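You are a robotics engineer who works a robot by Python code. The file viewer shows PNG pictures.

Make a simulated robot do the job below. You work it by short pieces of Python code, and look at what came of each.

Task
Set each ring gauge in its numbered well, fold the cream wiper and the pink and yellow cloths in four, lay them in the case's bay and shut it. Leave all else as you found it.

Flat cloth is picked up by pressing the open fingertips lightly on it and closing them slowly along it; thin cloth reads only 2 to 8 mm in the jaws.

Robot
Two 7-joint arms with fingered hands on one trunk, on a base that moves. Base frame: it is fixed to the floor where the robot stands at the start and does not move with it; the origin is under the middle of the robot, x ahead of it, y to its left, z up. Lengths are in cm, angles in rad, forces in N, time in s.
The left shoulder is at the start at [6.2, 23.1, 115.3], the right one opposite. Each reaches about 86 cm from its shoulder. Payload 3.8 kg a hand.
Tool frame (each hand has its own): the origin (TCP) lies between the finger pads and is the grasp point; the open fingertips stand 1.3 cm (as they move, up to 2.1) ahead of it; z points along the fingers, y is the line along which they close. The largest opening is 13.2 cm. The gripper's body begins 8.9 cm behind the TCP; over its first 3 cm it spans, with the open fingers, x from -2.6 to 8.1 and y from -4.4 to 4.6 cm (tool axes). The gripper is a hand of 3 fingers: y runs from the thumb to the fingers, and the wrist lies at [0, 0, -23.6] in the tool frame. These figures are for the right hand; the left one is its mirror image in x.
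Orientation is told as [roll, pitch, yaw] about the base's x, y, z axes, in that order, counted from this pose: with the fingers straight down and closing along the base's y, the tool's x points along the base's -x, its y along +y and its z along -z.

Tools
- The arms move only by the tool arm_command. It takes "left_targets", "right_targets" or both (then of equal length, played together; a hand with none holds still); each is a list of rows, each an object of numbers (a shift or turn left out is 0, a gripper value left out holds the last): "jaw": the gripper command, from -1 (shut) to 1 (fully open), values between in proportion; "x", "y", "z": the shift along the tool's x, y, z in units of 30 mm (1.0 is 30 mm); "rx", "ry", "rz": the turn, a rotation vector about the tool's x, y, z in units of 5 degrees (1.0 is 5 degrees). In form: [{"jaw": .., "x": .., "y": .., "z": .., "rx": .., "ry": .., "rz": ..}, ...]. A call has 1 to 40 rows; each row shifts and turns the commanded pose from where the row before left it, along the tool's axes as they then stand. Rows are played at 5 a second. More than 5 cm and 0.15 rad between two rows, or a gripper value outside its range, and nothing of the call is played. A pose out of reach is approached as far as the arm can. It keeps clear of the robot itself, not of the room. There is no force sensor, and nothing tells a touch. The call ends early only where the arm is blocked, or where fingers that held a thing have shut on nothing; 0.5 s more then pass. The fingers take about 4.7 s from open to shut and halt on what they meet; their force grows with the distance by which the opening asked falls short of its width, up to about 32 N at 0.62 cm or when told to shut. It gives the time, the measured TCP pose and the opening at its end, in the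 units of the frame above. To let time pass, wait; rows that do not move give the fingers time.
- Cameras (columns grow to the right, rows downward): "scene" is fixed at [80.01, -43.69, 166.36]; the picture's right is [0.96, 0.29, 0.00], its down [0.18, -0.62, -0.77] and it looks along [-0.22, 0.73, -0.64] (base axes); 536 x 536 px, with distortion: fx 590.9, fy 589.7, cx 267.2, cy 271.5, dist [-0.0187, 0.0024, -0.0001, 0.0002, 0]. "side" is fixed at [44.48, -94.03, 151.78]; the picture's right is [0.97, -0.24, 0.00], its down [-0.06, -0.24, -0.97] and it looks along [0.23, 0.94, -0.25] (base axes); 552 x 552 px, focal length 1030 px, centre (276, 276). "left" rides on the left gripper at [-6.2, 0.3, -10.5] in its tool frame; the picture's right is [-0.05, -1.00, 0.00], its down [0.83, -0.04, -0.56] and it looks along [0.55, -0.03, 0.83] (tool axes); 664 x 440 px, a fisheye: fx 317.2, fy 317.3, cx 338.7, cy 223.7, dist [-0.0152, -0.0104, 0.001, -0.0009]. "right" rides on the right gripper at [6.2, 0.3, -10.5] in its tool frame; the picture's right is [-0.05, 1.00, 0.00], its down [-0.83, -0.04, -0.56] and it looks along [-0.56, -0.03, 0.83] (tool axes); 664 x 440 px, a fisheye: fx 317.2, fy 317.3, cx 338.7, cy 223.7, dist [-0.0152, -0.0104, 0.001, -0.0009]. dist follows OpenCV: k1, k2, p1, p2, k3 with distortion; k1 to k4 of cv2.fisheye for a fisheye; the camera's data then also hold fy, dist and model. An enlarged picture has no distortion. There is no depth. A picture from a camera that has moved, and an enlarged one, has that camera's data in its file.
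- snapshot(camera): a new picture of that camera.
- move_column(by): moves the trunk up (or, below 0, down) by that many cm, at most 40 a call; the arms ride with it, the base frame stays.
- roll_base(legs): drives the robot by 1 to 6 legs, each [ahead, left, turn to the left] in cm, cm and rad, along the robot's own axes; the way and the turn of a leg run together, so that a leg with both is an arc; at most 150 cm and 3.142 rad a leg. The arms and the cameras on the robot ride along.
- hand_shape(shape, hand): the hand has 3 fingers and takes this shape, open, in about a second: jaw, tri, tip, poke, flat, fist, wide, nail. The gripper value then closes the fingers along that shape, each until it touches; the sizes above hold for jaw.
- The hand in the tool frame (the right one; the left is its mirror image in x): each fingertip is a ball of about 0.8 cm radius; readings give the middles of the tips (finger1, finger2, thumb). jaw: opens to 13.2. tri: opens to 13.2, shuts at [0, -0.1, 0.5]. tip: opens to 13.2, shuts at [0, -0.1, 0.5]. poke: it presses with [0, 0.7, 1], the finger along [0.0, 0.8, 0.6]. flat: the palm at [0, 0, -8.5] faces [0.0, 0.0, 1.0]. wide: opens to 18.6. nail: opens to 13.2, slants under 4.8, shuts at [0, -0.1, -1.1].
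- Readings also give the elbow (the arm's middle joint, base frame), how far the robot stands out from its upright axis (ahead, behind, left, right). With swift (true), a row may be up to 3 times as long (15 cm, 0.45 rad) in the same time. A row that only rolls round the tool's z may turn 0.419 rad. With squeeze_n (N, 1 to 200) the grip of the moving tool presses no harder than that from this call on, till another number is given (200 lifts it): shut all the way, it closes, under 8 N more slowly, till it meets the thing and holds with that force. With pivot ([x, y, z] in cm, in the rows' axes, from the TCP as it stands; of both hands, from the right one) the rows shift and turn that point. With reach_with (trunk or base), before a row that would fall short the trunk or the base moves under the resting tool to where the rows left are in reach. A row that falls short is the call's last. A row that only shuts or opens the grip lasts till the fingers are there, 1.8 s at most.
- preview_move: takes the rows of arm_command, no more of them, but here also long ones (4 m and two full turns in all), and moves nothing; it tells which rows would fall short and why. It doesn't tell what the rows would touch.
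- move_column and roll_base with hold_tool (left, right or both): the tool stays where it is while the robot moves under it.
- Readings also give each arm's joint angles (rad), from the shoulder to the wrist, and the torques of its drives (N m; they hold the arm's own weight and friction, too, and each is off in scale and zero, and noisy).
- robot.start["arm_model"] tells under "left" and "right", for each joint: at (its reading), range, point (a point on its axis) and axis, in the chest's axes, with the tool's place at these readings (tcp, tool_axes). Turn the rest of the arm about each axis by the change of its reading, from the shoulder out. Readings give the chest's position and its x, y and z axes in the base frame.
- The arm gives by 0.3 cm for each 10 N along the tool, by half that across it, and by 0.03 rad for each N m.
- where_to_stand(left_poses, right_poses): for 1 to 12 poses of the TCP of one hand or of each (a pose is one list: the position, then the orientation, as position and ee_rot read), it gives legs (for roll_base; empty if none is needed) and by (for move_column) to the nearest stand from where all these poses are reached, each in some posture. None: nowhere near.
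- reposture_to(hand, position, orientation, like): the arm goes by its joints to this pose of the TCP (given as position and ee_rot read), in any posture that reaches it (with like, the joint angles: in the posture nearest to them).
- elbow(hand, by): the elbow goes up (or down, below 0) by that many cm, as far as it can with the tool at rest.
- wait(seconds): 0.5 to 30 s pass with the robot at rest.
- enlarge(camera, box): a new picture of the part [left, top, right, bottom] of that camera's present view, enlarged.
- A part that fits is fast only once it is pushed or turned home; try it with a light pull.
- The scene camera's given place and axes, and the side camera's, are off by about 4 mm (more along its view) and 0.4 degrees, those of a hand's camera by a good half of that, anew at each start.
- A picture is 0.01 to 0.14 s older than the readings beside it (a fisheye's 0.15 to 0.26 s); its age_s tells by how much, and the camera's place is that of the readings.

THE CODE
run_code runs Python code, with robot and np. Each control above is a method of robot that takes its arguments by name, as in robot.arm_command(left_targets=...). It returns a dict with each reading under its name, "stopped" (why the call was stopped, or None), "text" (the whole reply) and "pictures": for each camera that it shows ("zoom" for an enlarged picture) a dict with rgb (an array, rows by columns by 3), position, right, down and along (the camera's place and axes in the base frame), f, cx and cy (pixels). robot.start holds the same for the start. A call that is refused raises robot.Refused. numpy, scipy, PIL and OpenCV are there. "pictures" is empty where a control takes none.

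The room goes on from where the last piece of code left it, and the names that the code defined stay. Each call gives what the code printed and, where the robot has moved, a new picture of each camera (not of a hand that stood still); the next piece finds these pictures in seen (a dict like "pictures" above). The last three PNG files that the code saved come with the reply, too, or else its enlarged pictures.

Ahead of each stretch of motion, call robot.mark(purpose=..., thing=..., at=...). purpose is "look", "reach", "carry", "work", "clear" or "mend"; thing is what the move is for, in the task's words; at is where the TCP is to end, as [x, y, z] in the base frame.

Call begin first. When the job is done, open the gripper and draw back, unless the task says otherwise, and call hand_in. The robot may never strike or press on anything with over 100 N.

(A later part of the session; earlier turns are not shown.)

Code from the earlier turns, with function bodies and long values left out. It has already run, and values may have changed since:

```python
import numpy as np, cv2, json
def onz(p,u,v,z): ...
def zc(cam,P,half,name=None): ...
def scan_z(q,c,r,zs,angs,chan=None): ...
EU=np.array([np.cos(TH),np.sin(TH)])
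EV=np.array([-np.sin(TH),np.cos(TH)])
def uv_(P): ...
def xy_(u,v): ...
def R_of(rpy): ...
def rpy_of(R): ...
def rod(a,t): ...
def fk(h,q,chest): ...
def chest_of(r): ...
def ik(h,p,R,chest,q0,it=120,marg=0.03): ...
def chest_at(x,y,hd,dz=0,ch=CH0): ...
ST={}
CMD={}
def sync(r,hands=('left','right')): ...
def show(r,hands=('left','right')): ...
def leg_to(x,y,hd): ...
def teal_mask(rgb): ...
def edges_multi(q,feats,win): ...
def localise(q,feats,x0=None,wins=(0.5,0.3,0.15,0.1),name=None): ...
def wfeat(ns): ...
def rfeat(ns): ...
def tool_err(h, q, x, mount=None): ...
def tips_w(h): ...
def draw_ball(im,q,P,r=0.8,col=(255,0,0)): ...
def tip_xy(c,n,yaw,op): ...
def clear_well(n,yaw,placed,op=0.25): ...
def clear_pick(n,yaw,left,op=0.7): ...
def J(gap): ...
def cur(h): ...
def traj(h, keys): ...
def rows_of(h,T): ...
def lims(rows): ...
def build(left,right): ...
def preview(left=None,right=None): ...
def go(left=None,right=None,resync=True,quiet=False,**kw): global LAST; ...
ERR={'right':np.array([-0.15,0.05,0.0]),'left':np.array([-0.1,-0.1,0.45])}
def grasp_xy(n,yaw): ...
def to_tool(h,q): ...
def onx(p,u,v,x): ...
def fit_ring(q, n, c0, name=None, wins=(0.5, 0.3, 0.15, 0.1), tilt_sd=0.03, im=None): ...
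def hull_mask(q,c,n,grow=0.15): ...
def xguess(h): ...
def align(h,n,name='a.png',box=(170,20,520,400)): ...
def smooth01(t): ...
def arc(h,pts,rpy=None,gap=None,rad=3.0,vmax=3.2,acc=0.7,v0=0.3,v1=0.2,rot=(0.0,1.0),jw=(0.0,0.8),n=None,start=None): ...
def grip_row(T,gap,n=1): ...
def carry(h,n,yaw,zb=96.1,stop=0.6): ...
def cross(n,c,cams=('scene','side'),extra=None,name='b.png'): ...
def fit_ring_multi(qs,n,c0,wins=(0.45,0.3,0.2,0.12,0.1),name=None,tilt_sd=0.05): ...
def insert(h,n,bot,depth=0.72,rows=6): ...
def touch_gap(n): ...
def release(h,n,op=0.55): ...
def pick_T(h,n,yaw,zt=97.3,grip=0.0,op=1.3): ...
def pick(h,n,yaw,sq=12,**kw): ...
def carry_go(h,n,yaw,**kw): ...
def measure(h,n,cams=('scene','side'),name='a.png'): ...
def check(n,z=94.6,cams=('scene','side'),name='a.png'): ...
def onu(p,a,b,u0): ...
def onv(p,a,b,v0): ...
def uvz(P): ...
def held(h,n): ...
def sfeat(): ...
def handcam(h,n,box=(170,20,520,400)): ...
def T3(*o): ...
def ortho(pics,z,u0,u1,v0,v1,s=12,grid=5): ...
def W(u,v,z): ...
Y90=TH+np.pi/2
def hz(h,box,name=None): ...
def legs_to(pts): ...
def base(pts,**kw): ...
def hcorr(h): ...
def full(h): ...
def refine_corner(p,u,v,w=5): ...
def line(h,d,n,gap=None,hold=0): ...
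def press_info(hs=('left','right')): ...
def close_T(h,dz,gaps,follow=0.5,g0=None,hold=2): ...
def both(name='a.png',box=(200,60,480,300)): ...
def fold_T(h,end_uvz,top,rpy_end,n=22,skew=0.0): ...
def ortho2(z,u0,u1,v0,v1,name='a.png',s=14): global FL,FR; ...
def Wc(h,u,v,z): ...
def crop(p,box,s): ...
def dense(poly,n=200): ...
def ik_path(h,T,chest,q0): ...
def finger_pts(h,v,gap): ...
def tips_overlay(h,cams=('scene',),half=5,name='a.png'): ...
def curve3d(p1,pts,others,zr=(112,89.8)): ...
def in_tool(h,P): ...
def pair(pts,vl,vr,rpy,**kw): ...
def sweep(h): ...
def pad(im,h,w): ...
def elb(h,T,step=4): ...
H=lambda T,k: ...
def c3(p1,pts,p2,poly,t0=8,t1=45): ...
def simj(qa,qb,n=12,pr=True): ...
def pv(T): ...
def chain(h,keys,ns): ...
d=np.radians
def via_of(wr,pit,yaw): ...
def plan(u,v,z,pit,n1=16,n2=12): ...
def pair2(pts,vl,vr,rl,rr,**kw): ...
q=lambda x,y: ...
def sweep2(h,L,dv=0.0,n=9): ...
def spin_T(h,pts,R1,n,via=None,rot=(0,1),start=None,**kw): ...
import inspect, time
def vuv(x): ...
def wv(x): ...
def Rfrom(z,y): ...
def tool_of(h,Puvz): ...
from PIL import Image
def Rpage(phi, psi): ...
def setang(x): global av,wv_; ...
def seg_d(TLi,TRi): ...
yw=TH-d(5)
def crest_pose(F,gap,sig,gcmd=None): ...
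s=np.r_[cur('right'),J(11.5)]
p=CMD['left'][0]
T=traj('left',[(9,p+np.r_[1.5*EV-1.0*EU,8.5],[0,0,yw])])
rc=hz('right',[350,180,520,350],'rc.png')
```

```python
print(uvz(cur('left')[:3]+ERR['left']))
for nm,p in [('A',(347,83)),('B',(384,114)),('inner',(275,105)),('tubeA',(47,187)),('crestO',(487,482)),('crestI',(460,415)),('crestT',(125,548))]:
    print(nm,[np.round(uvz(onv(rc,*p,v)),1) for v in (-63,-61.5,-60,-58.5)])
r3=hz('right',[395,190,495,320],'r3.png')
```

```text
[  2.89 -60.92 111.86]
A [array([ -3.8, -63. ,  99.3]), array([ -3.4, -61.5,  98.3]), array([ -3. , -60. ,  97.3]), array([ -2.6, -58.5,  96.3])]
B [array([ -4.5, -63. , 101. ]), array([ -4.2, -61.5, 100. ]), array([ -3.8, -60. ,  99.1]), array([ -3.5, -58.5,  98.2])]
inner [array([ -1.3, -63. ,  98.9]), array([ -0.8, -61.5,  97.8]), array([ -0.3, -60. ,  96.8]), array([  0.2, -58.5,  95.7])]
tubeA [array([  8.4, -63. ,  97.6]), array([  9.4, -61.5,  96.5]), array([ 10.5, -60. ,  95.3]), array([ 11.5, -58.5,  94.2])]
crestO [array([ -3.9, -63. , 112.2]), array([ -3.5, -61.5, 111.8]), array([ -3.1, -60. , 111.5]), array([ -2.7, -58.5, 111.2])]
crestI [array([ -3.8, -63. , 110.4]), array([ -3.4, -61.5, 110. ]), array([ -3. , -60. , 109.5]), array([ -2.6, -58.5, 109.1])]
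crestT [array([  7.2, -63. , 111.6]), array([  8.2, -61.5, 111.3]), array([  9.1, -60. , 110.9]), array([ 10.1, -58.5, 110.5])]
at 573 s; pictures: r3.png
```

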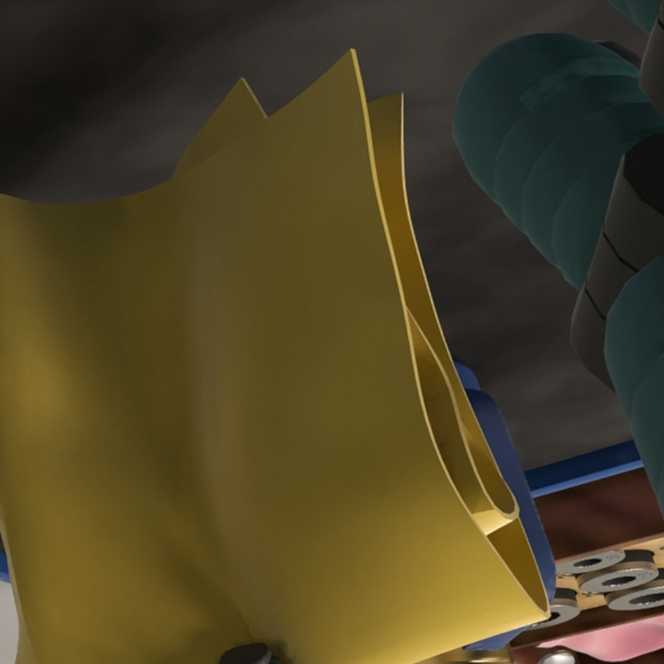

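```python
robot.mark(purpose='carry',thing='yellow cloth',at=list(map(float,W(-9.3,30,115.5))))
T=arc('left',[W(-10,-52.5,115.5)],Y90,n=22,rot=(0.0,1.0),v0=0.4)
elb('left',T,7)
r=go(left=T)
r=base([(-45.6,-25),(-44.9,19)])
print(uvz(ST['left_position']),uvz(ST['right_position']))
P=np.array(ST['left_position'])+[0,0,-6]
hA=zc('scene',P,12,'hA.png'); hB=full('right')
```

```text
left 6 [ 2.48  0.89 -1.58  1.62 -0.96  1.59 -0.06] 0.0 elb [-13.73 -31.42 133.95] wr [ -0.86 -58.33 136.21]
left 13 [ 2.51  1.07 -1.49  1.86 -0.9   1.63  0.82] 0.0 elb [-16.61 -26.28 134.56] wr [ -7.08 -54.39 138.2 ]
left 20 [ 2.53  1.15 -1.44  1.96 -0.86  1.66  1.36] 0.0 elb [-18.08 -24.16 134.59] wr [ -9.9  -52.57 139.1 ]
left 21 [ 2.53  1.15 -1.44  1.96 -0.86  1.66  1.37] 0.01 elb [-18.14 -24.09 134.59] wr [-10.   -52.5  139.13]
t 578.0 stopped None
left [59.63, -50.22, 115.52] [-0.002, 0.002, 1.704] gap 0.33 tips [[-1.14, 0.78, 0.42], [1.18, 0.49, 0.25], [0.05, -0.28, -0.02]] q [2.538, 1.155, -1.445, 1.962, -0.859, 1.655, 1.354] elb [47.41, -23.2, 134.71]
t 586.2 stopped None
left [48.03, 30.8, 115.54] [-0.002, 0.0, 1.704] gap 0.33 tips [[-1.14, 0.78, 0.42], [1.18, 0.49, 0.25], [0.05, -0.28, -0.02]] q [2.539, 1.154, -1.447, 1.96, -0.859, 1.656, 1.363] elb [36.0, 57.78, 134.7]
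right [57.24, 0.17, 111.55] [0.047, -0.401, 0.991] gap 11.51 tips [[1.21, 6.6, 0.64], [-1.16, 6.53, 0.49], [0.04, -6.67, 0.47]] q [2.274, 1.726, -1.389, 2.18, 2.114, -1.344, -1.44] elb [38.5, -33.4, 126.5]
base uv [-45.01  18.69] heading 8.25 out [46.0, 28.0, 45.0, 59.0]
[-10.19  29.4  115.54] [ -5.33  -2.21 111.55]
at 586 s; pictures: scene, right, left, side, hA.png
```

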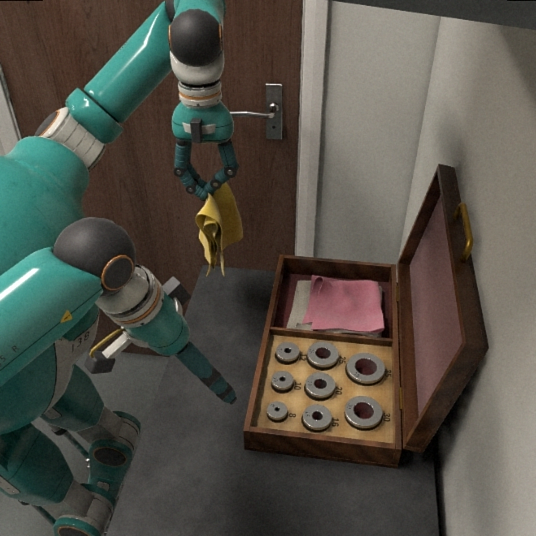

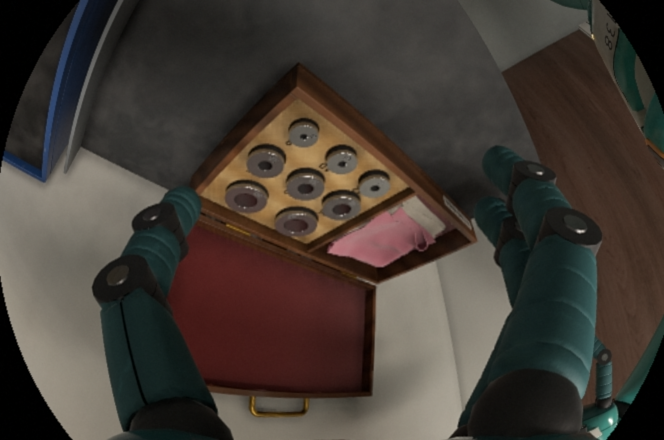

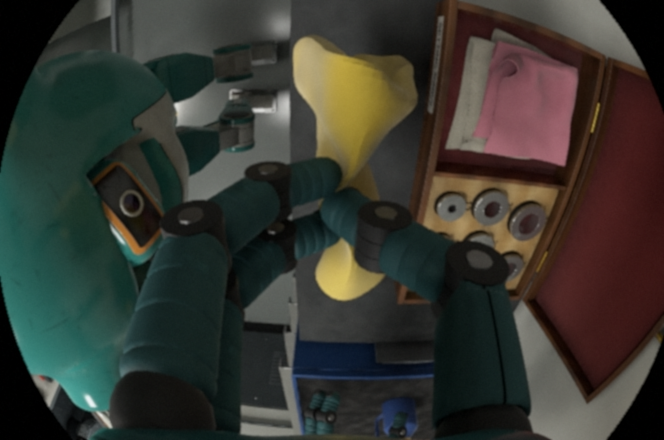

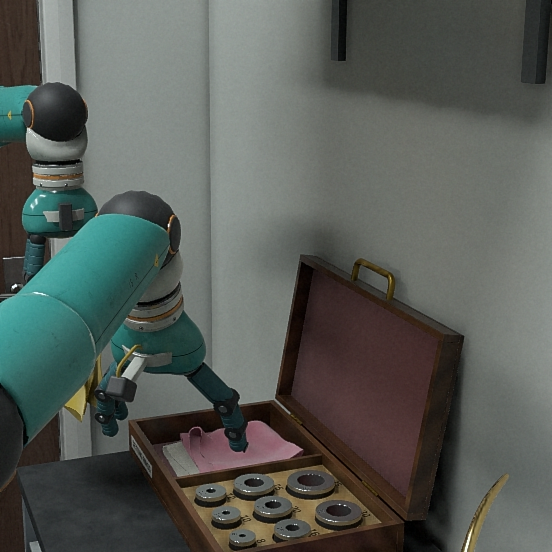

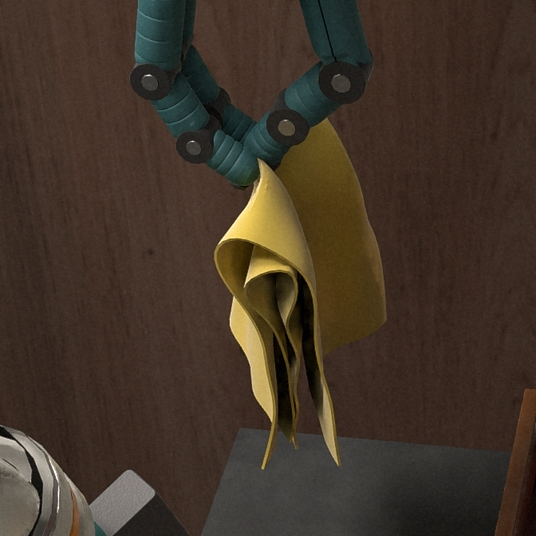

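```python
Ph=W(28,20,119)
s1=zc('scene',Ph,9,'s1.png'); s2=zc('side',Ph,9,'s2.png'); s3=hz('right',[235,350,325,440],'s3.png')
```

```text
at 587 s; pictures: s1.png, s2.png, s3.png
```

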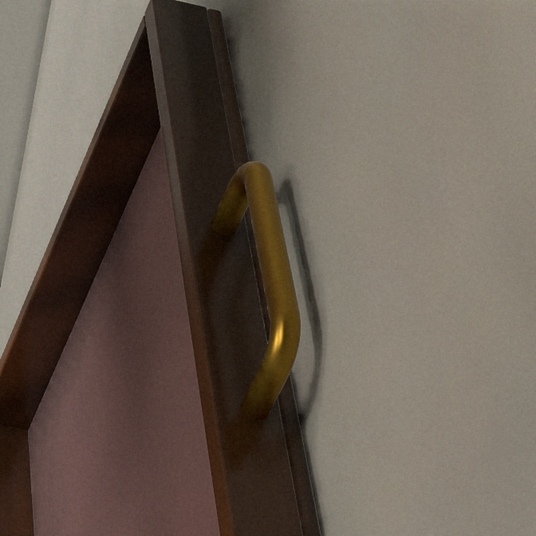

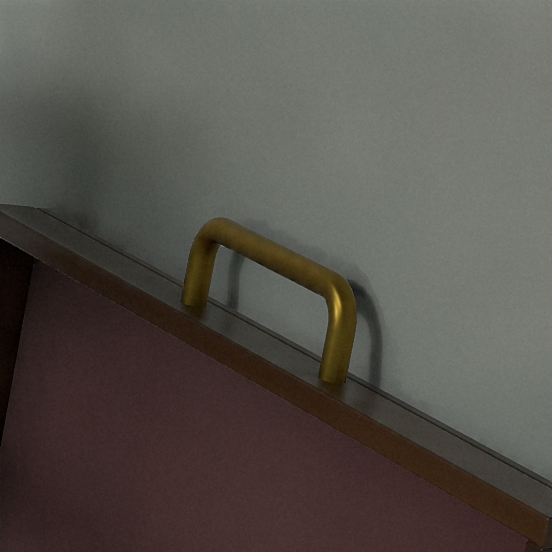

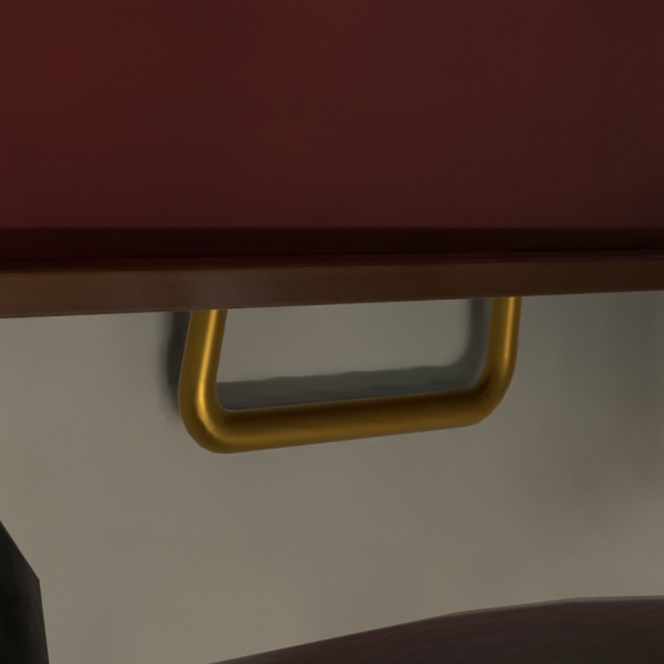

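```python
print('near',T3((s1,283,333),(s2,340,291),(s3,207,420)))
print('far',T3((s1,250,176),(s2,211,233),(s3,490,398)))
print('near base',T3((s1,252,415),(s2,333,378)))
print('far base',T3((s1,215,250),(s2,194,303)))
print('lid corner far inner',T3((s1,150,3),(s2,-8,205)))
Lf=full('left'); im=ortho([Lf],92.6,-3,24,18,43,s=22,grid=5); Image.fromarray(im).save('o.png')
v=30.7
end=Wc('left',13.6,v,99.6)
T=arc('left',[Wc('left',-8,v,104.6),Wc('left',4,v,102.8),Wc('left',9,v,101.6),end],Y90,rad=[4,5,4],vmax=1.6)
print(len(T)); elb('left',T,8)
```

```text
near (array([ 28.01,  16.04, 119.48]), [0.08, 0.11, 0.05])
far (array([ 27.87,  25.03, 119.41]), [0.15, 0.12, 0.24])
near base (array([ 27.39,  14.93, 117.04]), [0.01, 0.01])
far base (array([ 26.91,  23.63, 117.26]), [0.18, 0.18])
lid corner far inner (array([ 26.12,  39.58, 117.28]), [0.11, 0.11])
23
left 7 [ 2.32  1.17 -1.51  2.09 -1.09  1.48  1.36] 0.0 elb [-15.75  59.49 129.81] wr [ -7.19  30.86 128.5 ]
left 15 [ 2.25  1.01 -1.63  1.65 -1.16  1.46  1.05] 0.0 elb [-12.1   55.45 127.71] wr [  4.98  30.98 125.72]
left 22 [ 2.17  0.82 -1.69  1.24 -1.16  1.46  0.81] 0.0 elb [ -9.05  50.53 124.85] wr [ 13.49  30.98 122.81]
at 587 s; pictures: o.png
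```

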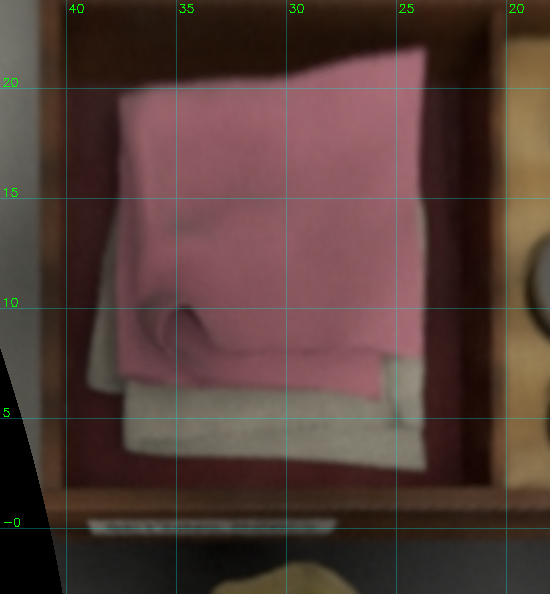

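```python
robot.mark(purpose='carry',thing='yellow cloth',at=list(map(float,Wc('left',15.8,v,95.3))))
r=go(left=H(T,2))
a=zc('scene',W(8,31,95),11,'a.png'); b=hz('right',[340,170,490,320],'b.png')
```

```text
t 592.4 stopped None
left [71.23, 35.69, 99.19] [-0.002, -0.003, 1.705] gap 0.33 tips [[-1.14, 0.78, 0.42], [1.18, 0.49, 0.25], [0.05, -0.28, -0.02]] q [2.133, 0.826, -1.613, 1.239, -1.216, 1.499, 0.819] elb [46.41, 52.21, 124.0]
at 592 s; pictures: scene, left, side, a.png, b.png
```

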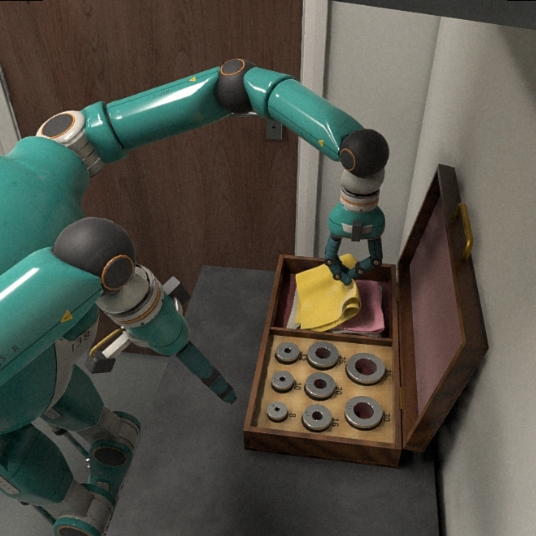

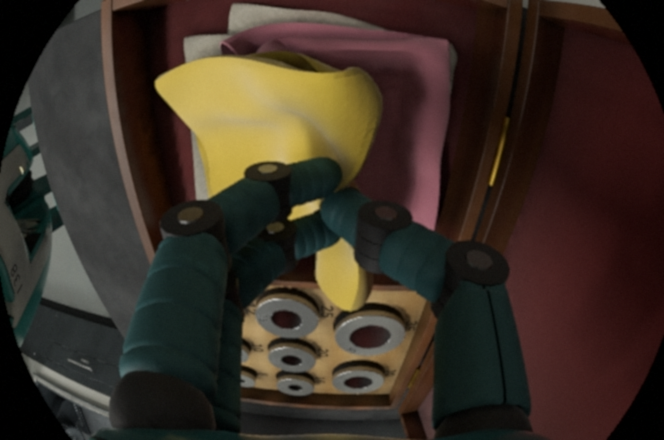

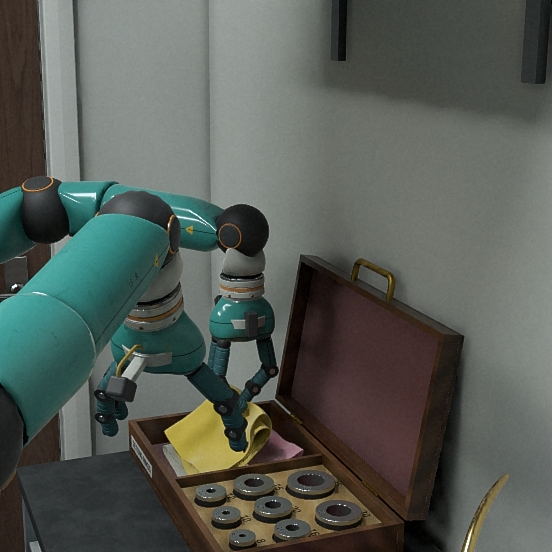

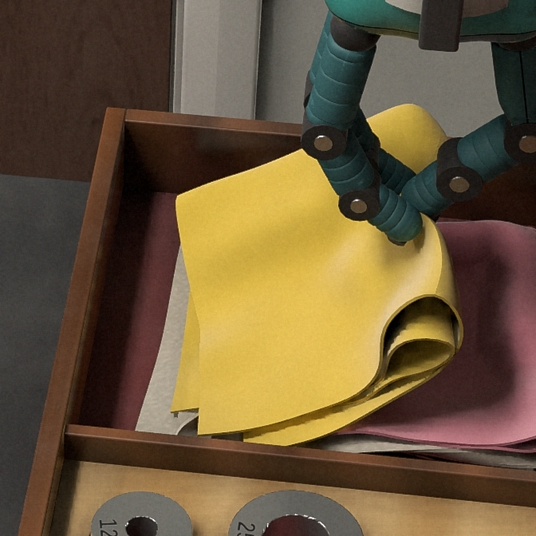

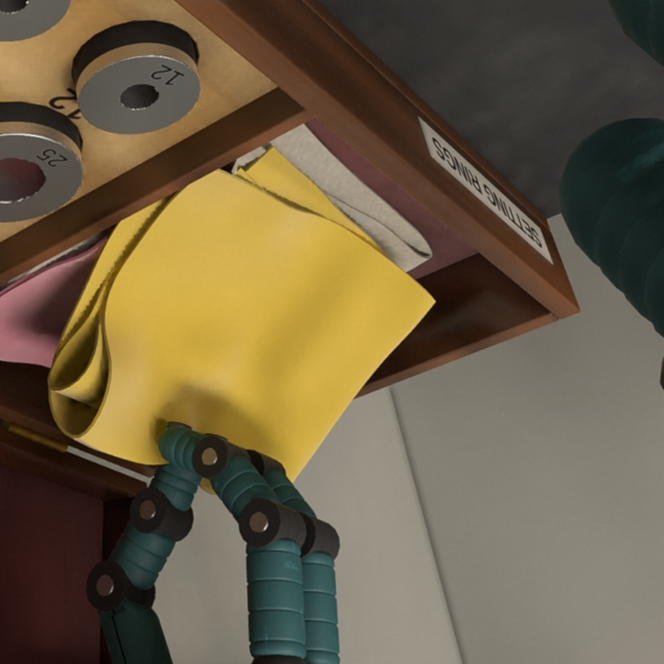

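```python
print('top',T3((a,198,434),(b,222,168))); print('inner',T3((a,172,413),(b,272,146))); print('tube',T3((a,176,197),(b,436,302)))
print('crest open',T3((a,440,296),(b,75,437)))
for z in (92,92.5): print('bottom',uvz(onz(a,243,440,z)))
l=hz('left',[140,0,470,330],'l.png')
```

```text
top (array([ 5.8 , 23.71, 92.66]), [0.19, 0.19])
inner (array([ 4.59, 25.77, 91.41]), [0.04, 0.04])
tube (array([ 3.62, 35.21, 94.9 ]), [0.07, 0.07])
crest open (array([14.68, 25.16, 99.74]), [0.06, 0.06])
bottom [ 7.63 24.03 92.  ]
bottom [ 7.65 23.54 92.5 ]
at 592 s; pictures: l.png
```

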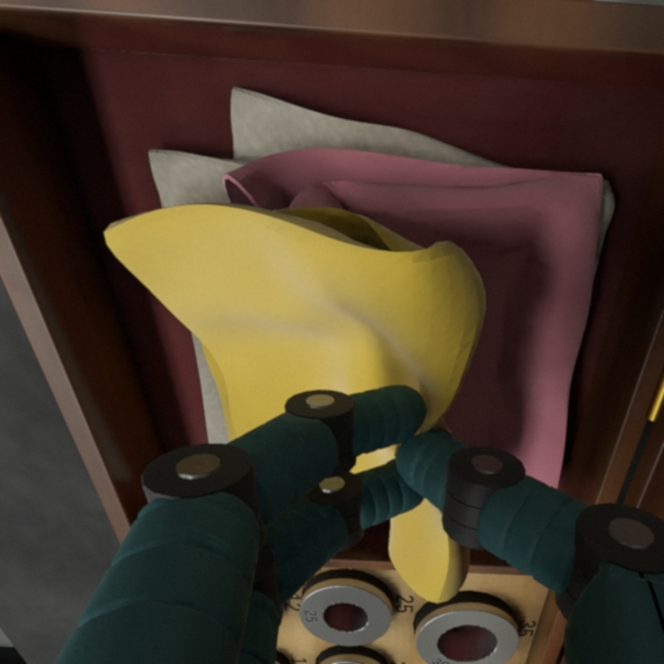

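```python
v=30.7
T0=arc('left',[Wc('left',15.5,v,97.9),Wc('left',16.3,v,95.1)],Y90,rad=[2],n=9)
T1=np.tile(T0[-1],(5,1)); T1[:,6]=[J(g) for g in (0.9,1.4,1.9,2.3,2.5)]; T1[:,:3]+=np.outer([0.1,0.3,0.55,0.8,1.0],np.r_[EU*0.9,0.9])
T2=arc('left',[T1[-1,:3]+[0,0,5.0],Wc('left',15,29.5,106)],Y90,gap=3.0,rad=[4],start=T1[-1],v0=0.6,n=9)
robot.mark(purpose='carry',thing='yellow cloth',at=list(map(float,T0[-1,:3])))
r=go(left=T0)
robot.mark(purpose='clear',thing='yellow cloth',at=list(map(float,T2[-1,:3])))
r=go(left=np.vstack([T1,T2]))
time.sleep(1)
a=zc('scene',W(11,31,94),11,'a.png'); b=hz('right',[320,160,470,310],'b.png'); l=hz('left',[160,0,470,310],'l.png')
```

```text
t 594.5 stopped None
left [73.97, 36.01, 94.68] [-0.002, 0.004, 1.719] gap 0.33 tips [[-1.14, 0.78, 0.42], [1.18, 0.49, 0.25], [0.05, -0.28, -0.02]] q [2.053, 0.742, -1.625, 1.089, -1.244, 1.449, 0.749] elb [47.89, 50.49, 120.89]
t 597.6 stopped None
left [72.81, 34.69, 105.62] [0.002, 0.0, 1.708] gap 2.92 tips [[-1.21, 2.37, 0.54], [1.23, 2.22, 0.5], [-0.09, -2.36, 0.4]] q [2.229, 0.744, -1.599, 1.025, -1.157, 1.634, 0.73] elb [46.78, 49.01, 126.3]
at 598 s; pictures: scene, left, side, a.png, b.png, l.png
```

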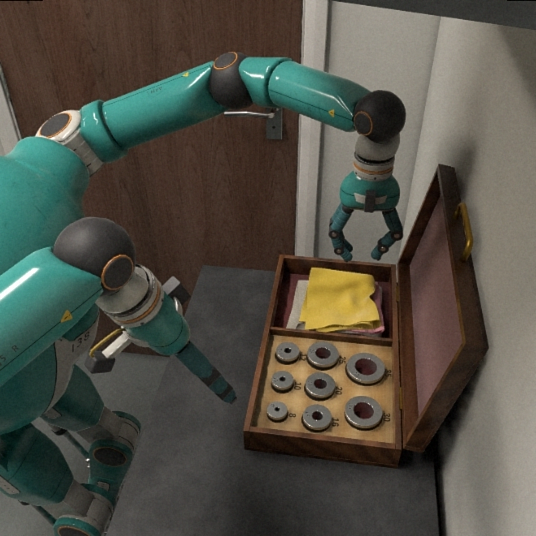

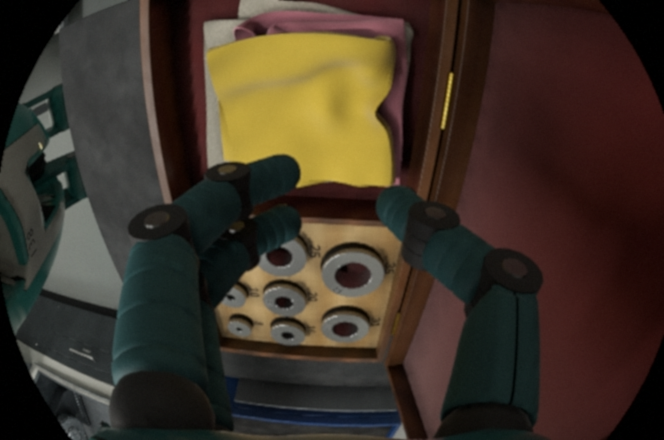

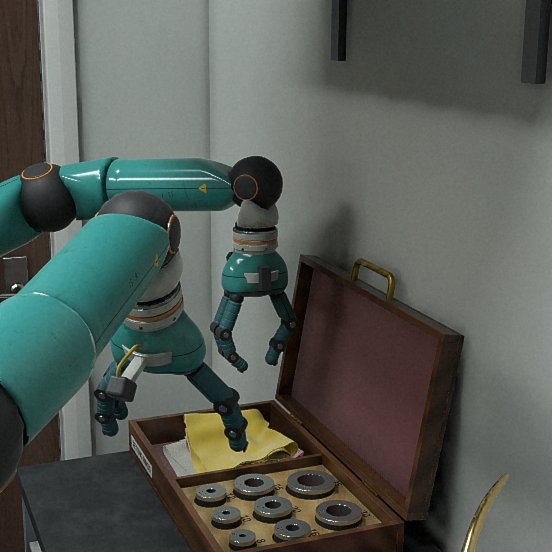

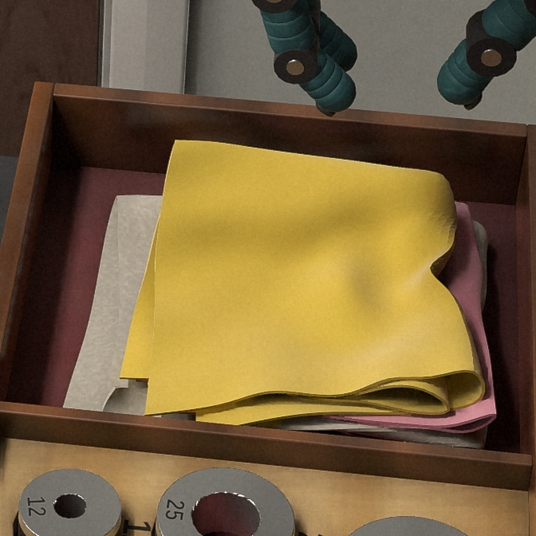

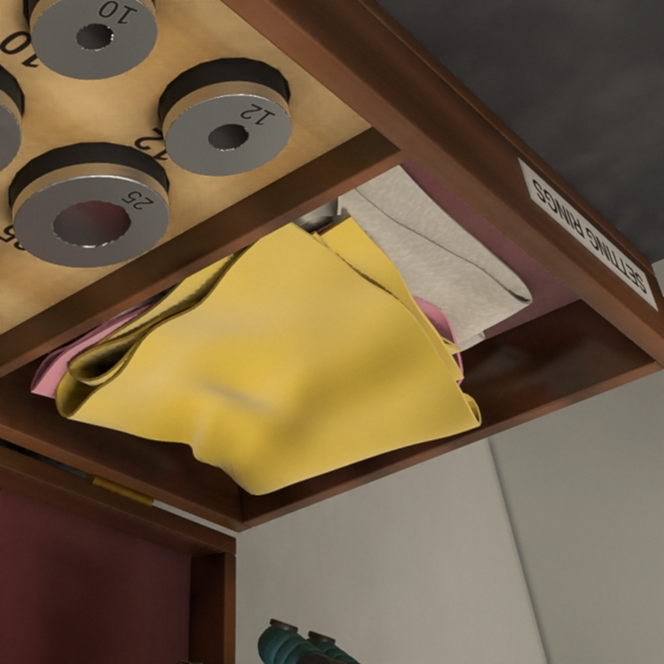

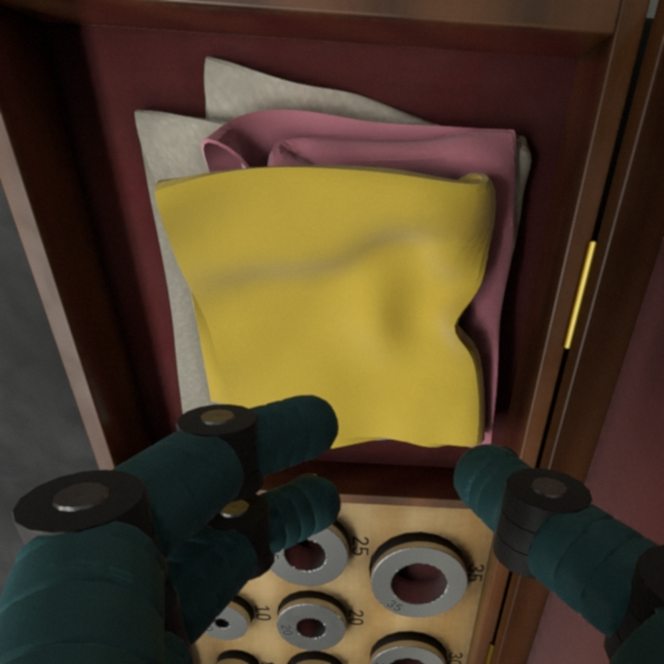

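```python
print('tube end',T3((a,175,141),(b,480,425),(l,157,183)))
print('tube crest',T3((a,443,174),(b,258,493),(l,482,177)))
print('open crest',T3((a,472,373),(b,70,417)))
print('top',T3((a,145,414),(b,291,222))); print('inner',T3((a,120,377),(b,352,217)))
print('bottom',uvz(onz(a,196,420,92.3)))
sd=zc('side',W(11,31,94),11,'sd.png')
ls=hz('left',[440,60,664,440],'ls.png')
```

```text
tube end (array([ 6.56, 35.17, 96.98]), [0.07, 0.09, 0.04])
tube crest (array([17.67, 35.97, 95.81]), [0.07, 0.13, 0.07])
open crest (array([18.99, 25.25, 95.01]), [0.14, 0.14])
top (array([ 6.55, 23.32, 92.97]), [0.17, 0.17])
inner (array([ 5.36, 25.71, 92.33]), [0.06, 0.06])
bottom [ 8.58 23.7  92.3 ]
at 598 s; pictures: sd.png, ls.png
```

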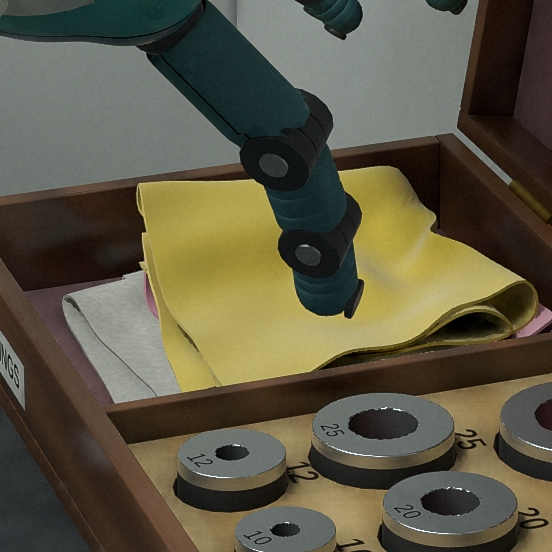

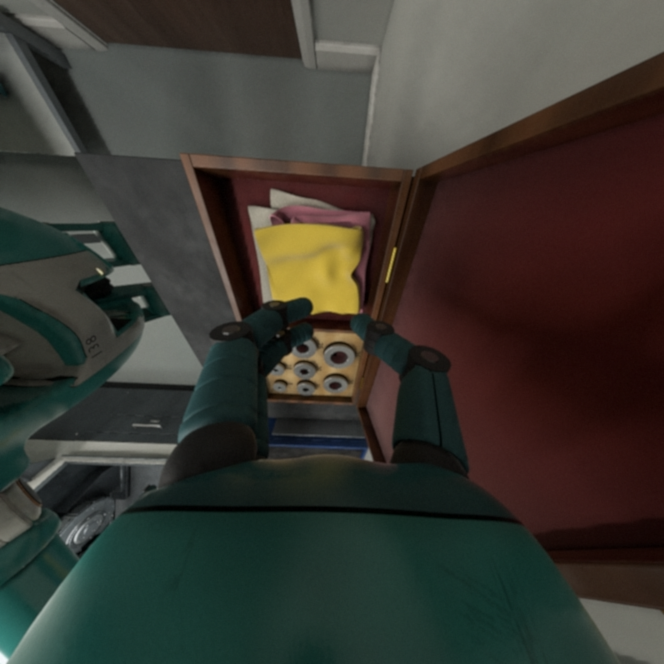

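```python
print('shadow near',T3((s1,318,345),(s2,371,297),(s3,178,392)))
print('shadow far',T3((s1,287,184),(s2,238,254),(s3,470,370)))
print('hinge far',T3((l,593,241),(b,153,502),(sd,512,186)))
print('hinge near',T3((l,568,349),(b,93,481)))
h1=zc('scene',W(22,20,95),22,'h1.png'); h2=hz('right',[190,200,400,410],'h2.png')
```

```text
shadow near (array([ 29.18,  16.02, 119.04]), [0.12, 0.2, 0.22])
shadow far (array([ 29.26,  25.59, 118.64]), [0.06, 0.26, 0.24])
hinge far (array([22.29, 34.2 , 95.13]), [0.2, 0.2, 0.15])
hinge near (array([22.27, 30.1 , 95.45]), [0.19, 0.19])
at 598 s; pictures: h1.png, h2.png
```

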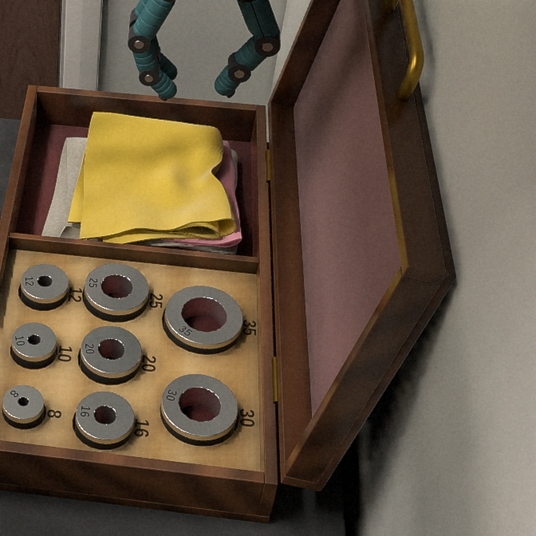

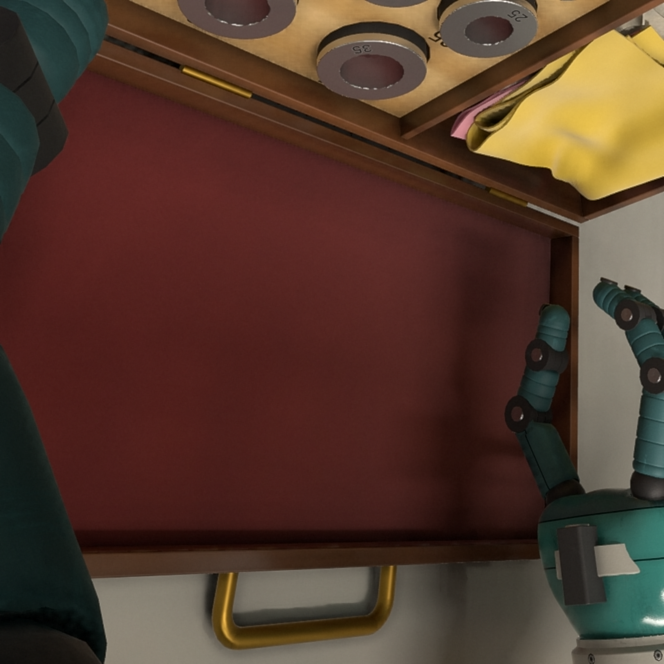

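```python
def Rlid(al): return Rfrom((np.cos(d(al)),0,-np.sin(d(al))),(-np.sin(d(al)),0,-np.cos(d(al))))
VB=20.4
pre=Wc('left',24.4,VB,121.6)
T=spin_T('left',[Wc('left',15.5,24.5,118),pre],Rlid(30),20,gap=1.7,rad=7,rot=(0.05,0.95))
elb('left',T,4); preview(left=T)
for t in T[::3]:
    R=R_of(t[3:6]); print(np.round(uvz(t[:3]),1),'thumb knuckle',np.round(uvz(t[:3]+R@[0,-5.5,-4.5]),1),'finger knuckle',np.round(uvz(t[:3]+R@[0,5.5,-4.5]),1),'wrist',np.round(uvz(t[:3]-23.6*R[:,2]),1))
```

```text
left 3 [ 2.33  0.79 -1.7   1.17 -1.14  1.5   0.81] 0.0 elb [-10.48  48.47 129.37] wr [ 11.95  28.8  131.46]
left 7 [ 2.38  0.84 -1.57  1.33 -1.37  1.46  0.98] 0.0 elb [-11.71  49.39 131.2 ] wr [  6.73  26.29 135.74]
left 11 [ 2.38  0.79 -1.46  1.34 -1.65  1.41  1.08] 0.0 elb [-11.39  47.8  131.28] wr [  4.5   23.21 137.39]
left 15 [ 2.35  0.76 -1.46  1.38 -1.93  1.31  1.21] 0.0 elb [-10.67  47.03 130.27] wr [  4.    21.4  134.95]
left 19 [ 2.36  0.75 -1.52  1.41 -2.06  1.23  1.31] 0.0 elb [-10.64  46.72 130.31] wr [  3.82  20.68 132.99]
{'left_targets': (20, array([1.87, 0.07]))}
every row is in reach
left fingertips at the last pose, as now bent (base frame): [[82.5, 28.0, 118.9], [82.9, 25.6, 118.9], [85.0, 27.1, 123.0]]
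[ 14.9  29.7 105.9] thumb knuckle [ 20.4  29.7 110.4] finger knuckle [  9.4  29.7 110.4] wrist [ 15.   29.7 129.5]
[ 15.   28.8 108. ] thumb knuckle [ 19.9  28.8 113.2] finger knuckle [  9.   28.8 111.8] wrist [ 12.   28.8 131.4]
[ 15.2  27.1 112.1] thumb knuckle [ 19.1  27.1 118.1] finger knuckle [  8.6  27.1 114.7] wrist [  7.9  27.1 134.6]
[ 17.   24.6 116.8] thumb knuckle [ 19.5  24.6 123.4] finger knuckle [ 10.   24.7 117.9] wrist [  5.2  24.7 137.2]
[ 20.1  22.6 119.4] thumb knuckle [ 21.2  22.6 126.4] finger knuckle [ 13.   22.6 119.1] wrist [  4.4  22.6 137. ]
[ 22.8  21.4 120.6] thumb knuckle [ 22.5  21.4 127.7] finger knuckle [ 15.8  21.4 118.9] wrist [  4.   21.4 134.9]
[ 24.1  20.8 121.1] thumb knuckle [ 23.   20.8 128.1] finger knuckle [ 17.5  20.8 118.6] wrist [  3.7  20.8 132.9]
at 598 s; pictures: scene, side
```

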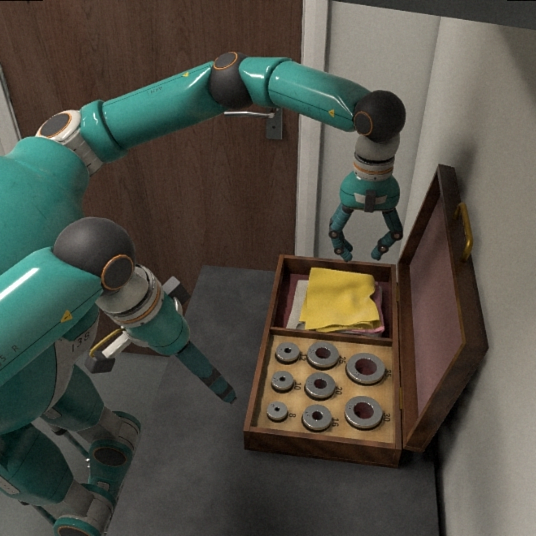

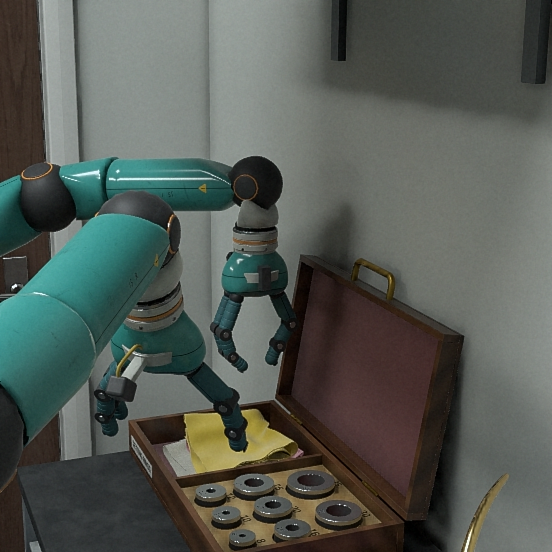

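```python
robot.mark(purpose='reach',thing="case's lid",at=list(map(float,Wc('left',27.15,VB,119.95))))
r=go(left=T)
Ph=W(26.5,20.4,120.3)
s1=zc('scene',Ph,6,'s1.png'); s2=zc('side',Ph,6,'s2.png'); l=hz('left',[220,90,460,330],'l.png')
print([np.round(uvz(t+ERR['left']),2) for t in tips_w('left')])
```

```text
t 602.0 stopped None
left [83.44, 26.88, 121.12] [-1.046, -0.003, 1.71] gap 1.66 tips [[-1.18, 1.7, 0.47], [1.17, 1.64, 0.53], [-0.03, -1.82, 0.37]] q [2.478, 0.737, -1.716, 1.407, -1.957, 1.121, 1.368] elb [43.79, 46.7, 133.09]
[array([ 24.  ,  21.49, 119.84]), array([ 24.08,  19.14, 119.85]), array([ 25.68,  20.33, 122.93])]
at 602 s; pictures: scene, left, side, s1.png, s2.png, l.png
```

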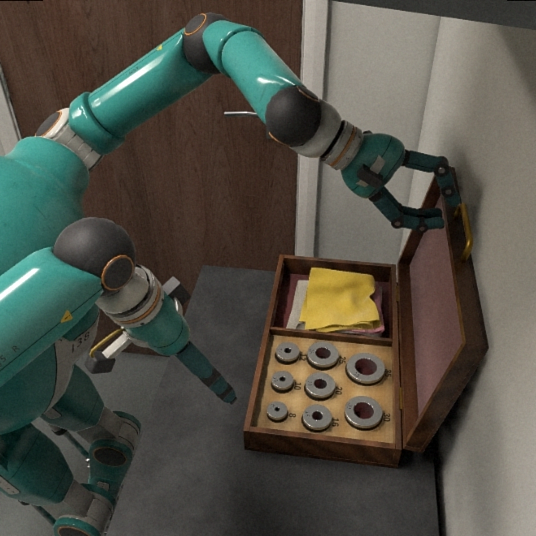

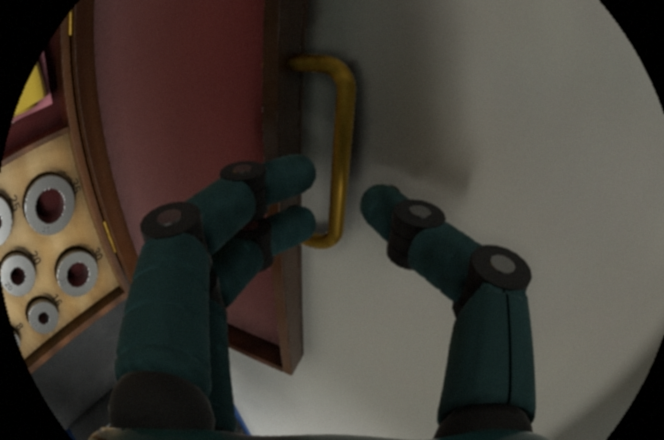

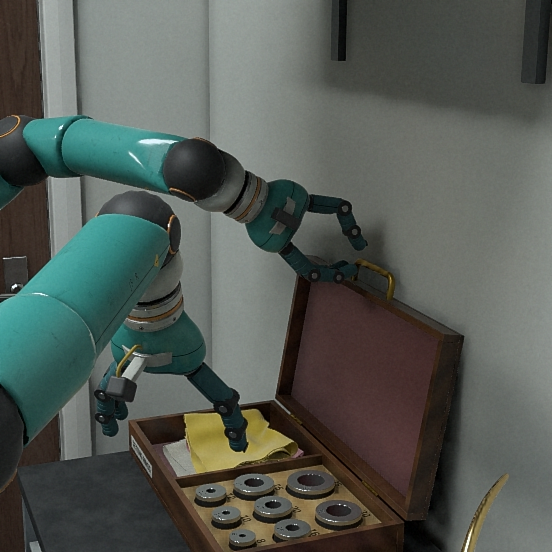

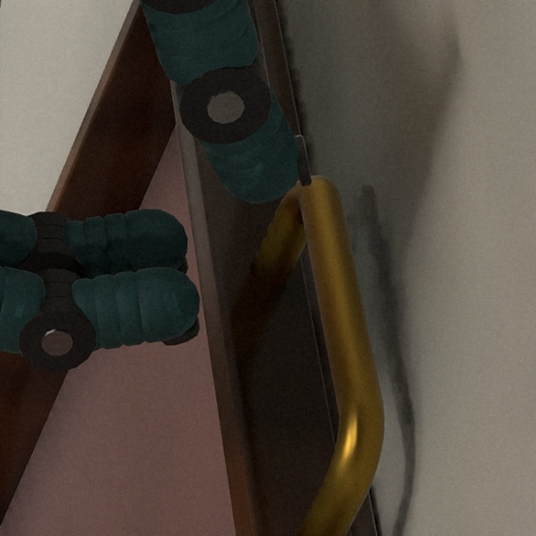

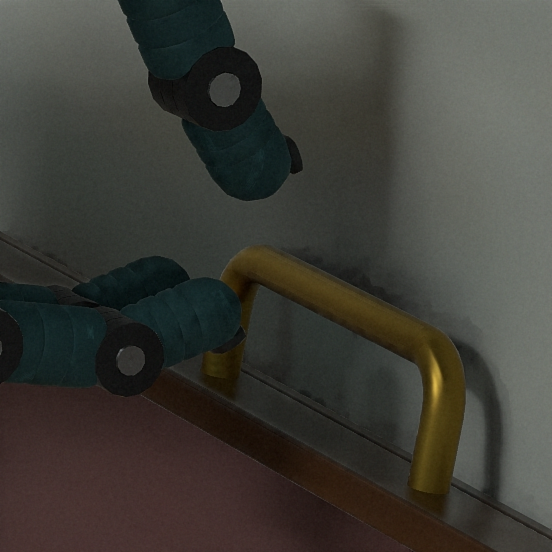

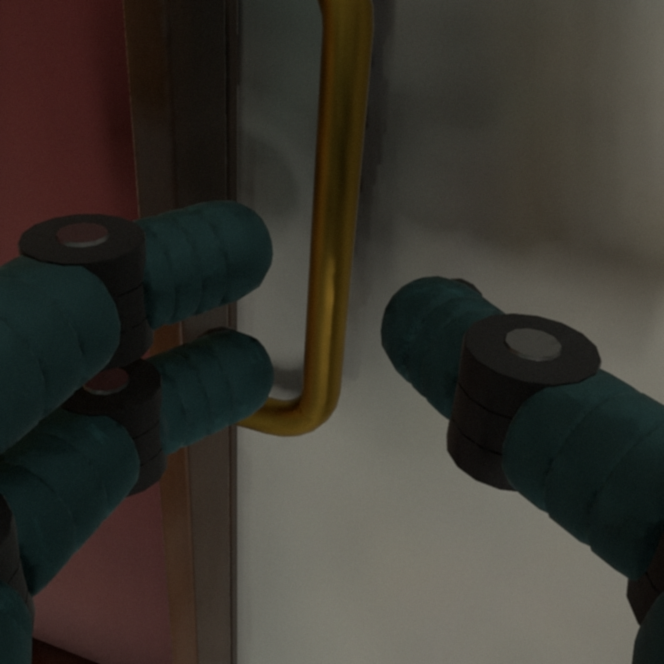

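```python
print('thumb',T3((s1,258,164),(s2,250,161),(l,435,330)))
print('finger -v',T3((s1,162,304),(s2,205,315),(l,223,378)))
print('nail tip',T3((s1,309,184),(s2,299,171)))
print('bar pts')
c3(l,[(346,50),(342,130),(335,220),(328,300),(323,380)],s2,[(255,262),(300,284),(360,314),(420,343)],t0=8,t1=30)
c3(l,[(346,50),(342,130),(335,220),(328,300),(323,380)],s1,[(317,190),(330,255),(345,330),(361,410)],t0=8,t1=30)
print('thumb shadow',T3((s1,440,110),(s2,390,150)))
print('lid inner edge'); c3(l,[(163,50),(170,180),(195,560)],s2,[(0,270),(180,375),(330,462),(470,545)],t0=8,t1=40)
print('lid outer edge'); c3(l,[(238,50),(237,180),(235,560)],s2,[(0,232),(243,368),(400,452),(540,540)],t0=8,t1=40)
```

```text
thumb (array([ 25.66,  20.29, 123.02]), [0.02, 0.02, 0.04])
finger -v (array([ 24.08,  19.1 , 120.04]), [0.06, 0.02, 0.06])
nail tip (array([ 26.71,  20.06, 122.75]), [0.01, 0.01])
bar pts
(346, 50) [ 31.44  23.   117.98] 8.7
(342, 130) [ 30.64  21.5  118.44] 9.8
(335, 220) [ 29.72  19.79 118.91] 8.6
(328, 300) [ 28.88  18.25 119.32] 6.6
(323, 380) [ 28.05  16.7  119.77] 6.7
(346, 50) [ 27.9   23.78 119.88] 0.2
(342, 130) [ 27.89  22.4  119.91] 0.2
(335, 220) [ 27.91  20.63 119.88] 0.1
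(328, 300) [ 27.94  18.82 119.83] 0.0
(323, 380) [ 27.95  16.79 119.83] 0.3
thumb shadow (array([ 30.08,  23.12, 122.54]), [0.44, 0.44])
lid inner edge
(163, 50) [ 26.52  23.54 116.94] 0.1
(170, 180) [ 26.59  21.12 116.88] 0.3
(195, 560) [ 26.35  10.89 117.21] 13.0
lid outer edge
(238, 50) [ 32.92  22.2  113.97] 0.1
(237, 180) [ 32.33  18.93 114.34] 3.9
(235, 560) [ 27.56  10.03 117.62] 23.1
at 602 s; pictures: none, as the robot has not moved
```

```python
e=rpy_of(Rlid(24))
G=Wc('left',27.05,VB,120.13)
T1=spin_T('left',[G],Rlid(24),8,gap=1.55)
T2=np.tile(T1[-1],(6,1)); T2[:,6]=[J(g) for g in (1.2,0.6,0,0,0,0)]; T2[:,:2]+=np.outer([0.06,0.13,0.15,0.15,0.15,0.15],EU)
r=go(left=np.vstack([T1,T2]),squeeze_n=8); press_info(('left',))
Ph=W(27.5,20.4,120)
s1=zc('scene',Ph,5,'s1.png'); s2=zc('side',Ph,5,'s2.png'); l=hz('left',[260,130,420,290],'l.png')
print([np.round(uvz(t+ERR['left']),2) for t in tips_w('left')])
```

```text
t 614.8 stopped None
left [86.03, 27.38, 119.62] [-1.147, 0.005, 1.709] gap 1.15 tips [[-1.18, 1.09, 0.39], [1.21, 1.17, 0.51], [0.04, -0.95, 0.24]] q [2.423, 0.719, -1.749, 1.401, -2.128, 1.054, 1.478] elb [44.8, 46.71, 131.41]
left measured-commanded [0. 0. 0.] tips z [np.float64(118.88), np.float64(118.77), np.float64(120.81)] torques [11.71, 7.71, 6.27, -6.79, -1.66, -0.19, -0.01]
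[array([ 26.99,  21.61, 118.88]), array([ 27.06,  19.22, 118.77]), array([ 27.69,  20.4 , 120.81])]
at 615 s; pictures: scene, left, side, s1.png, s2.png, l.png
```

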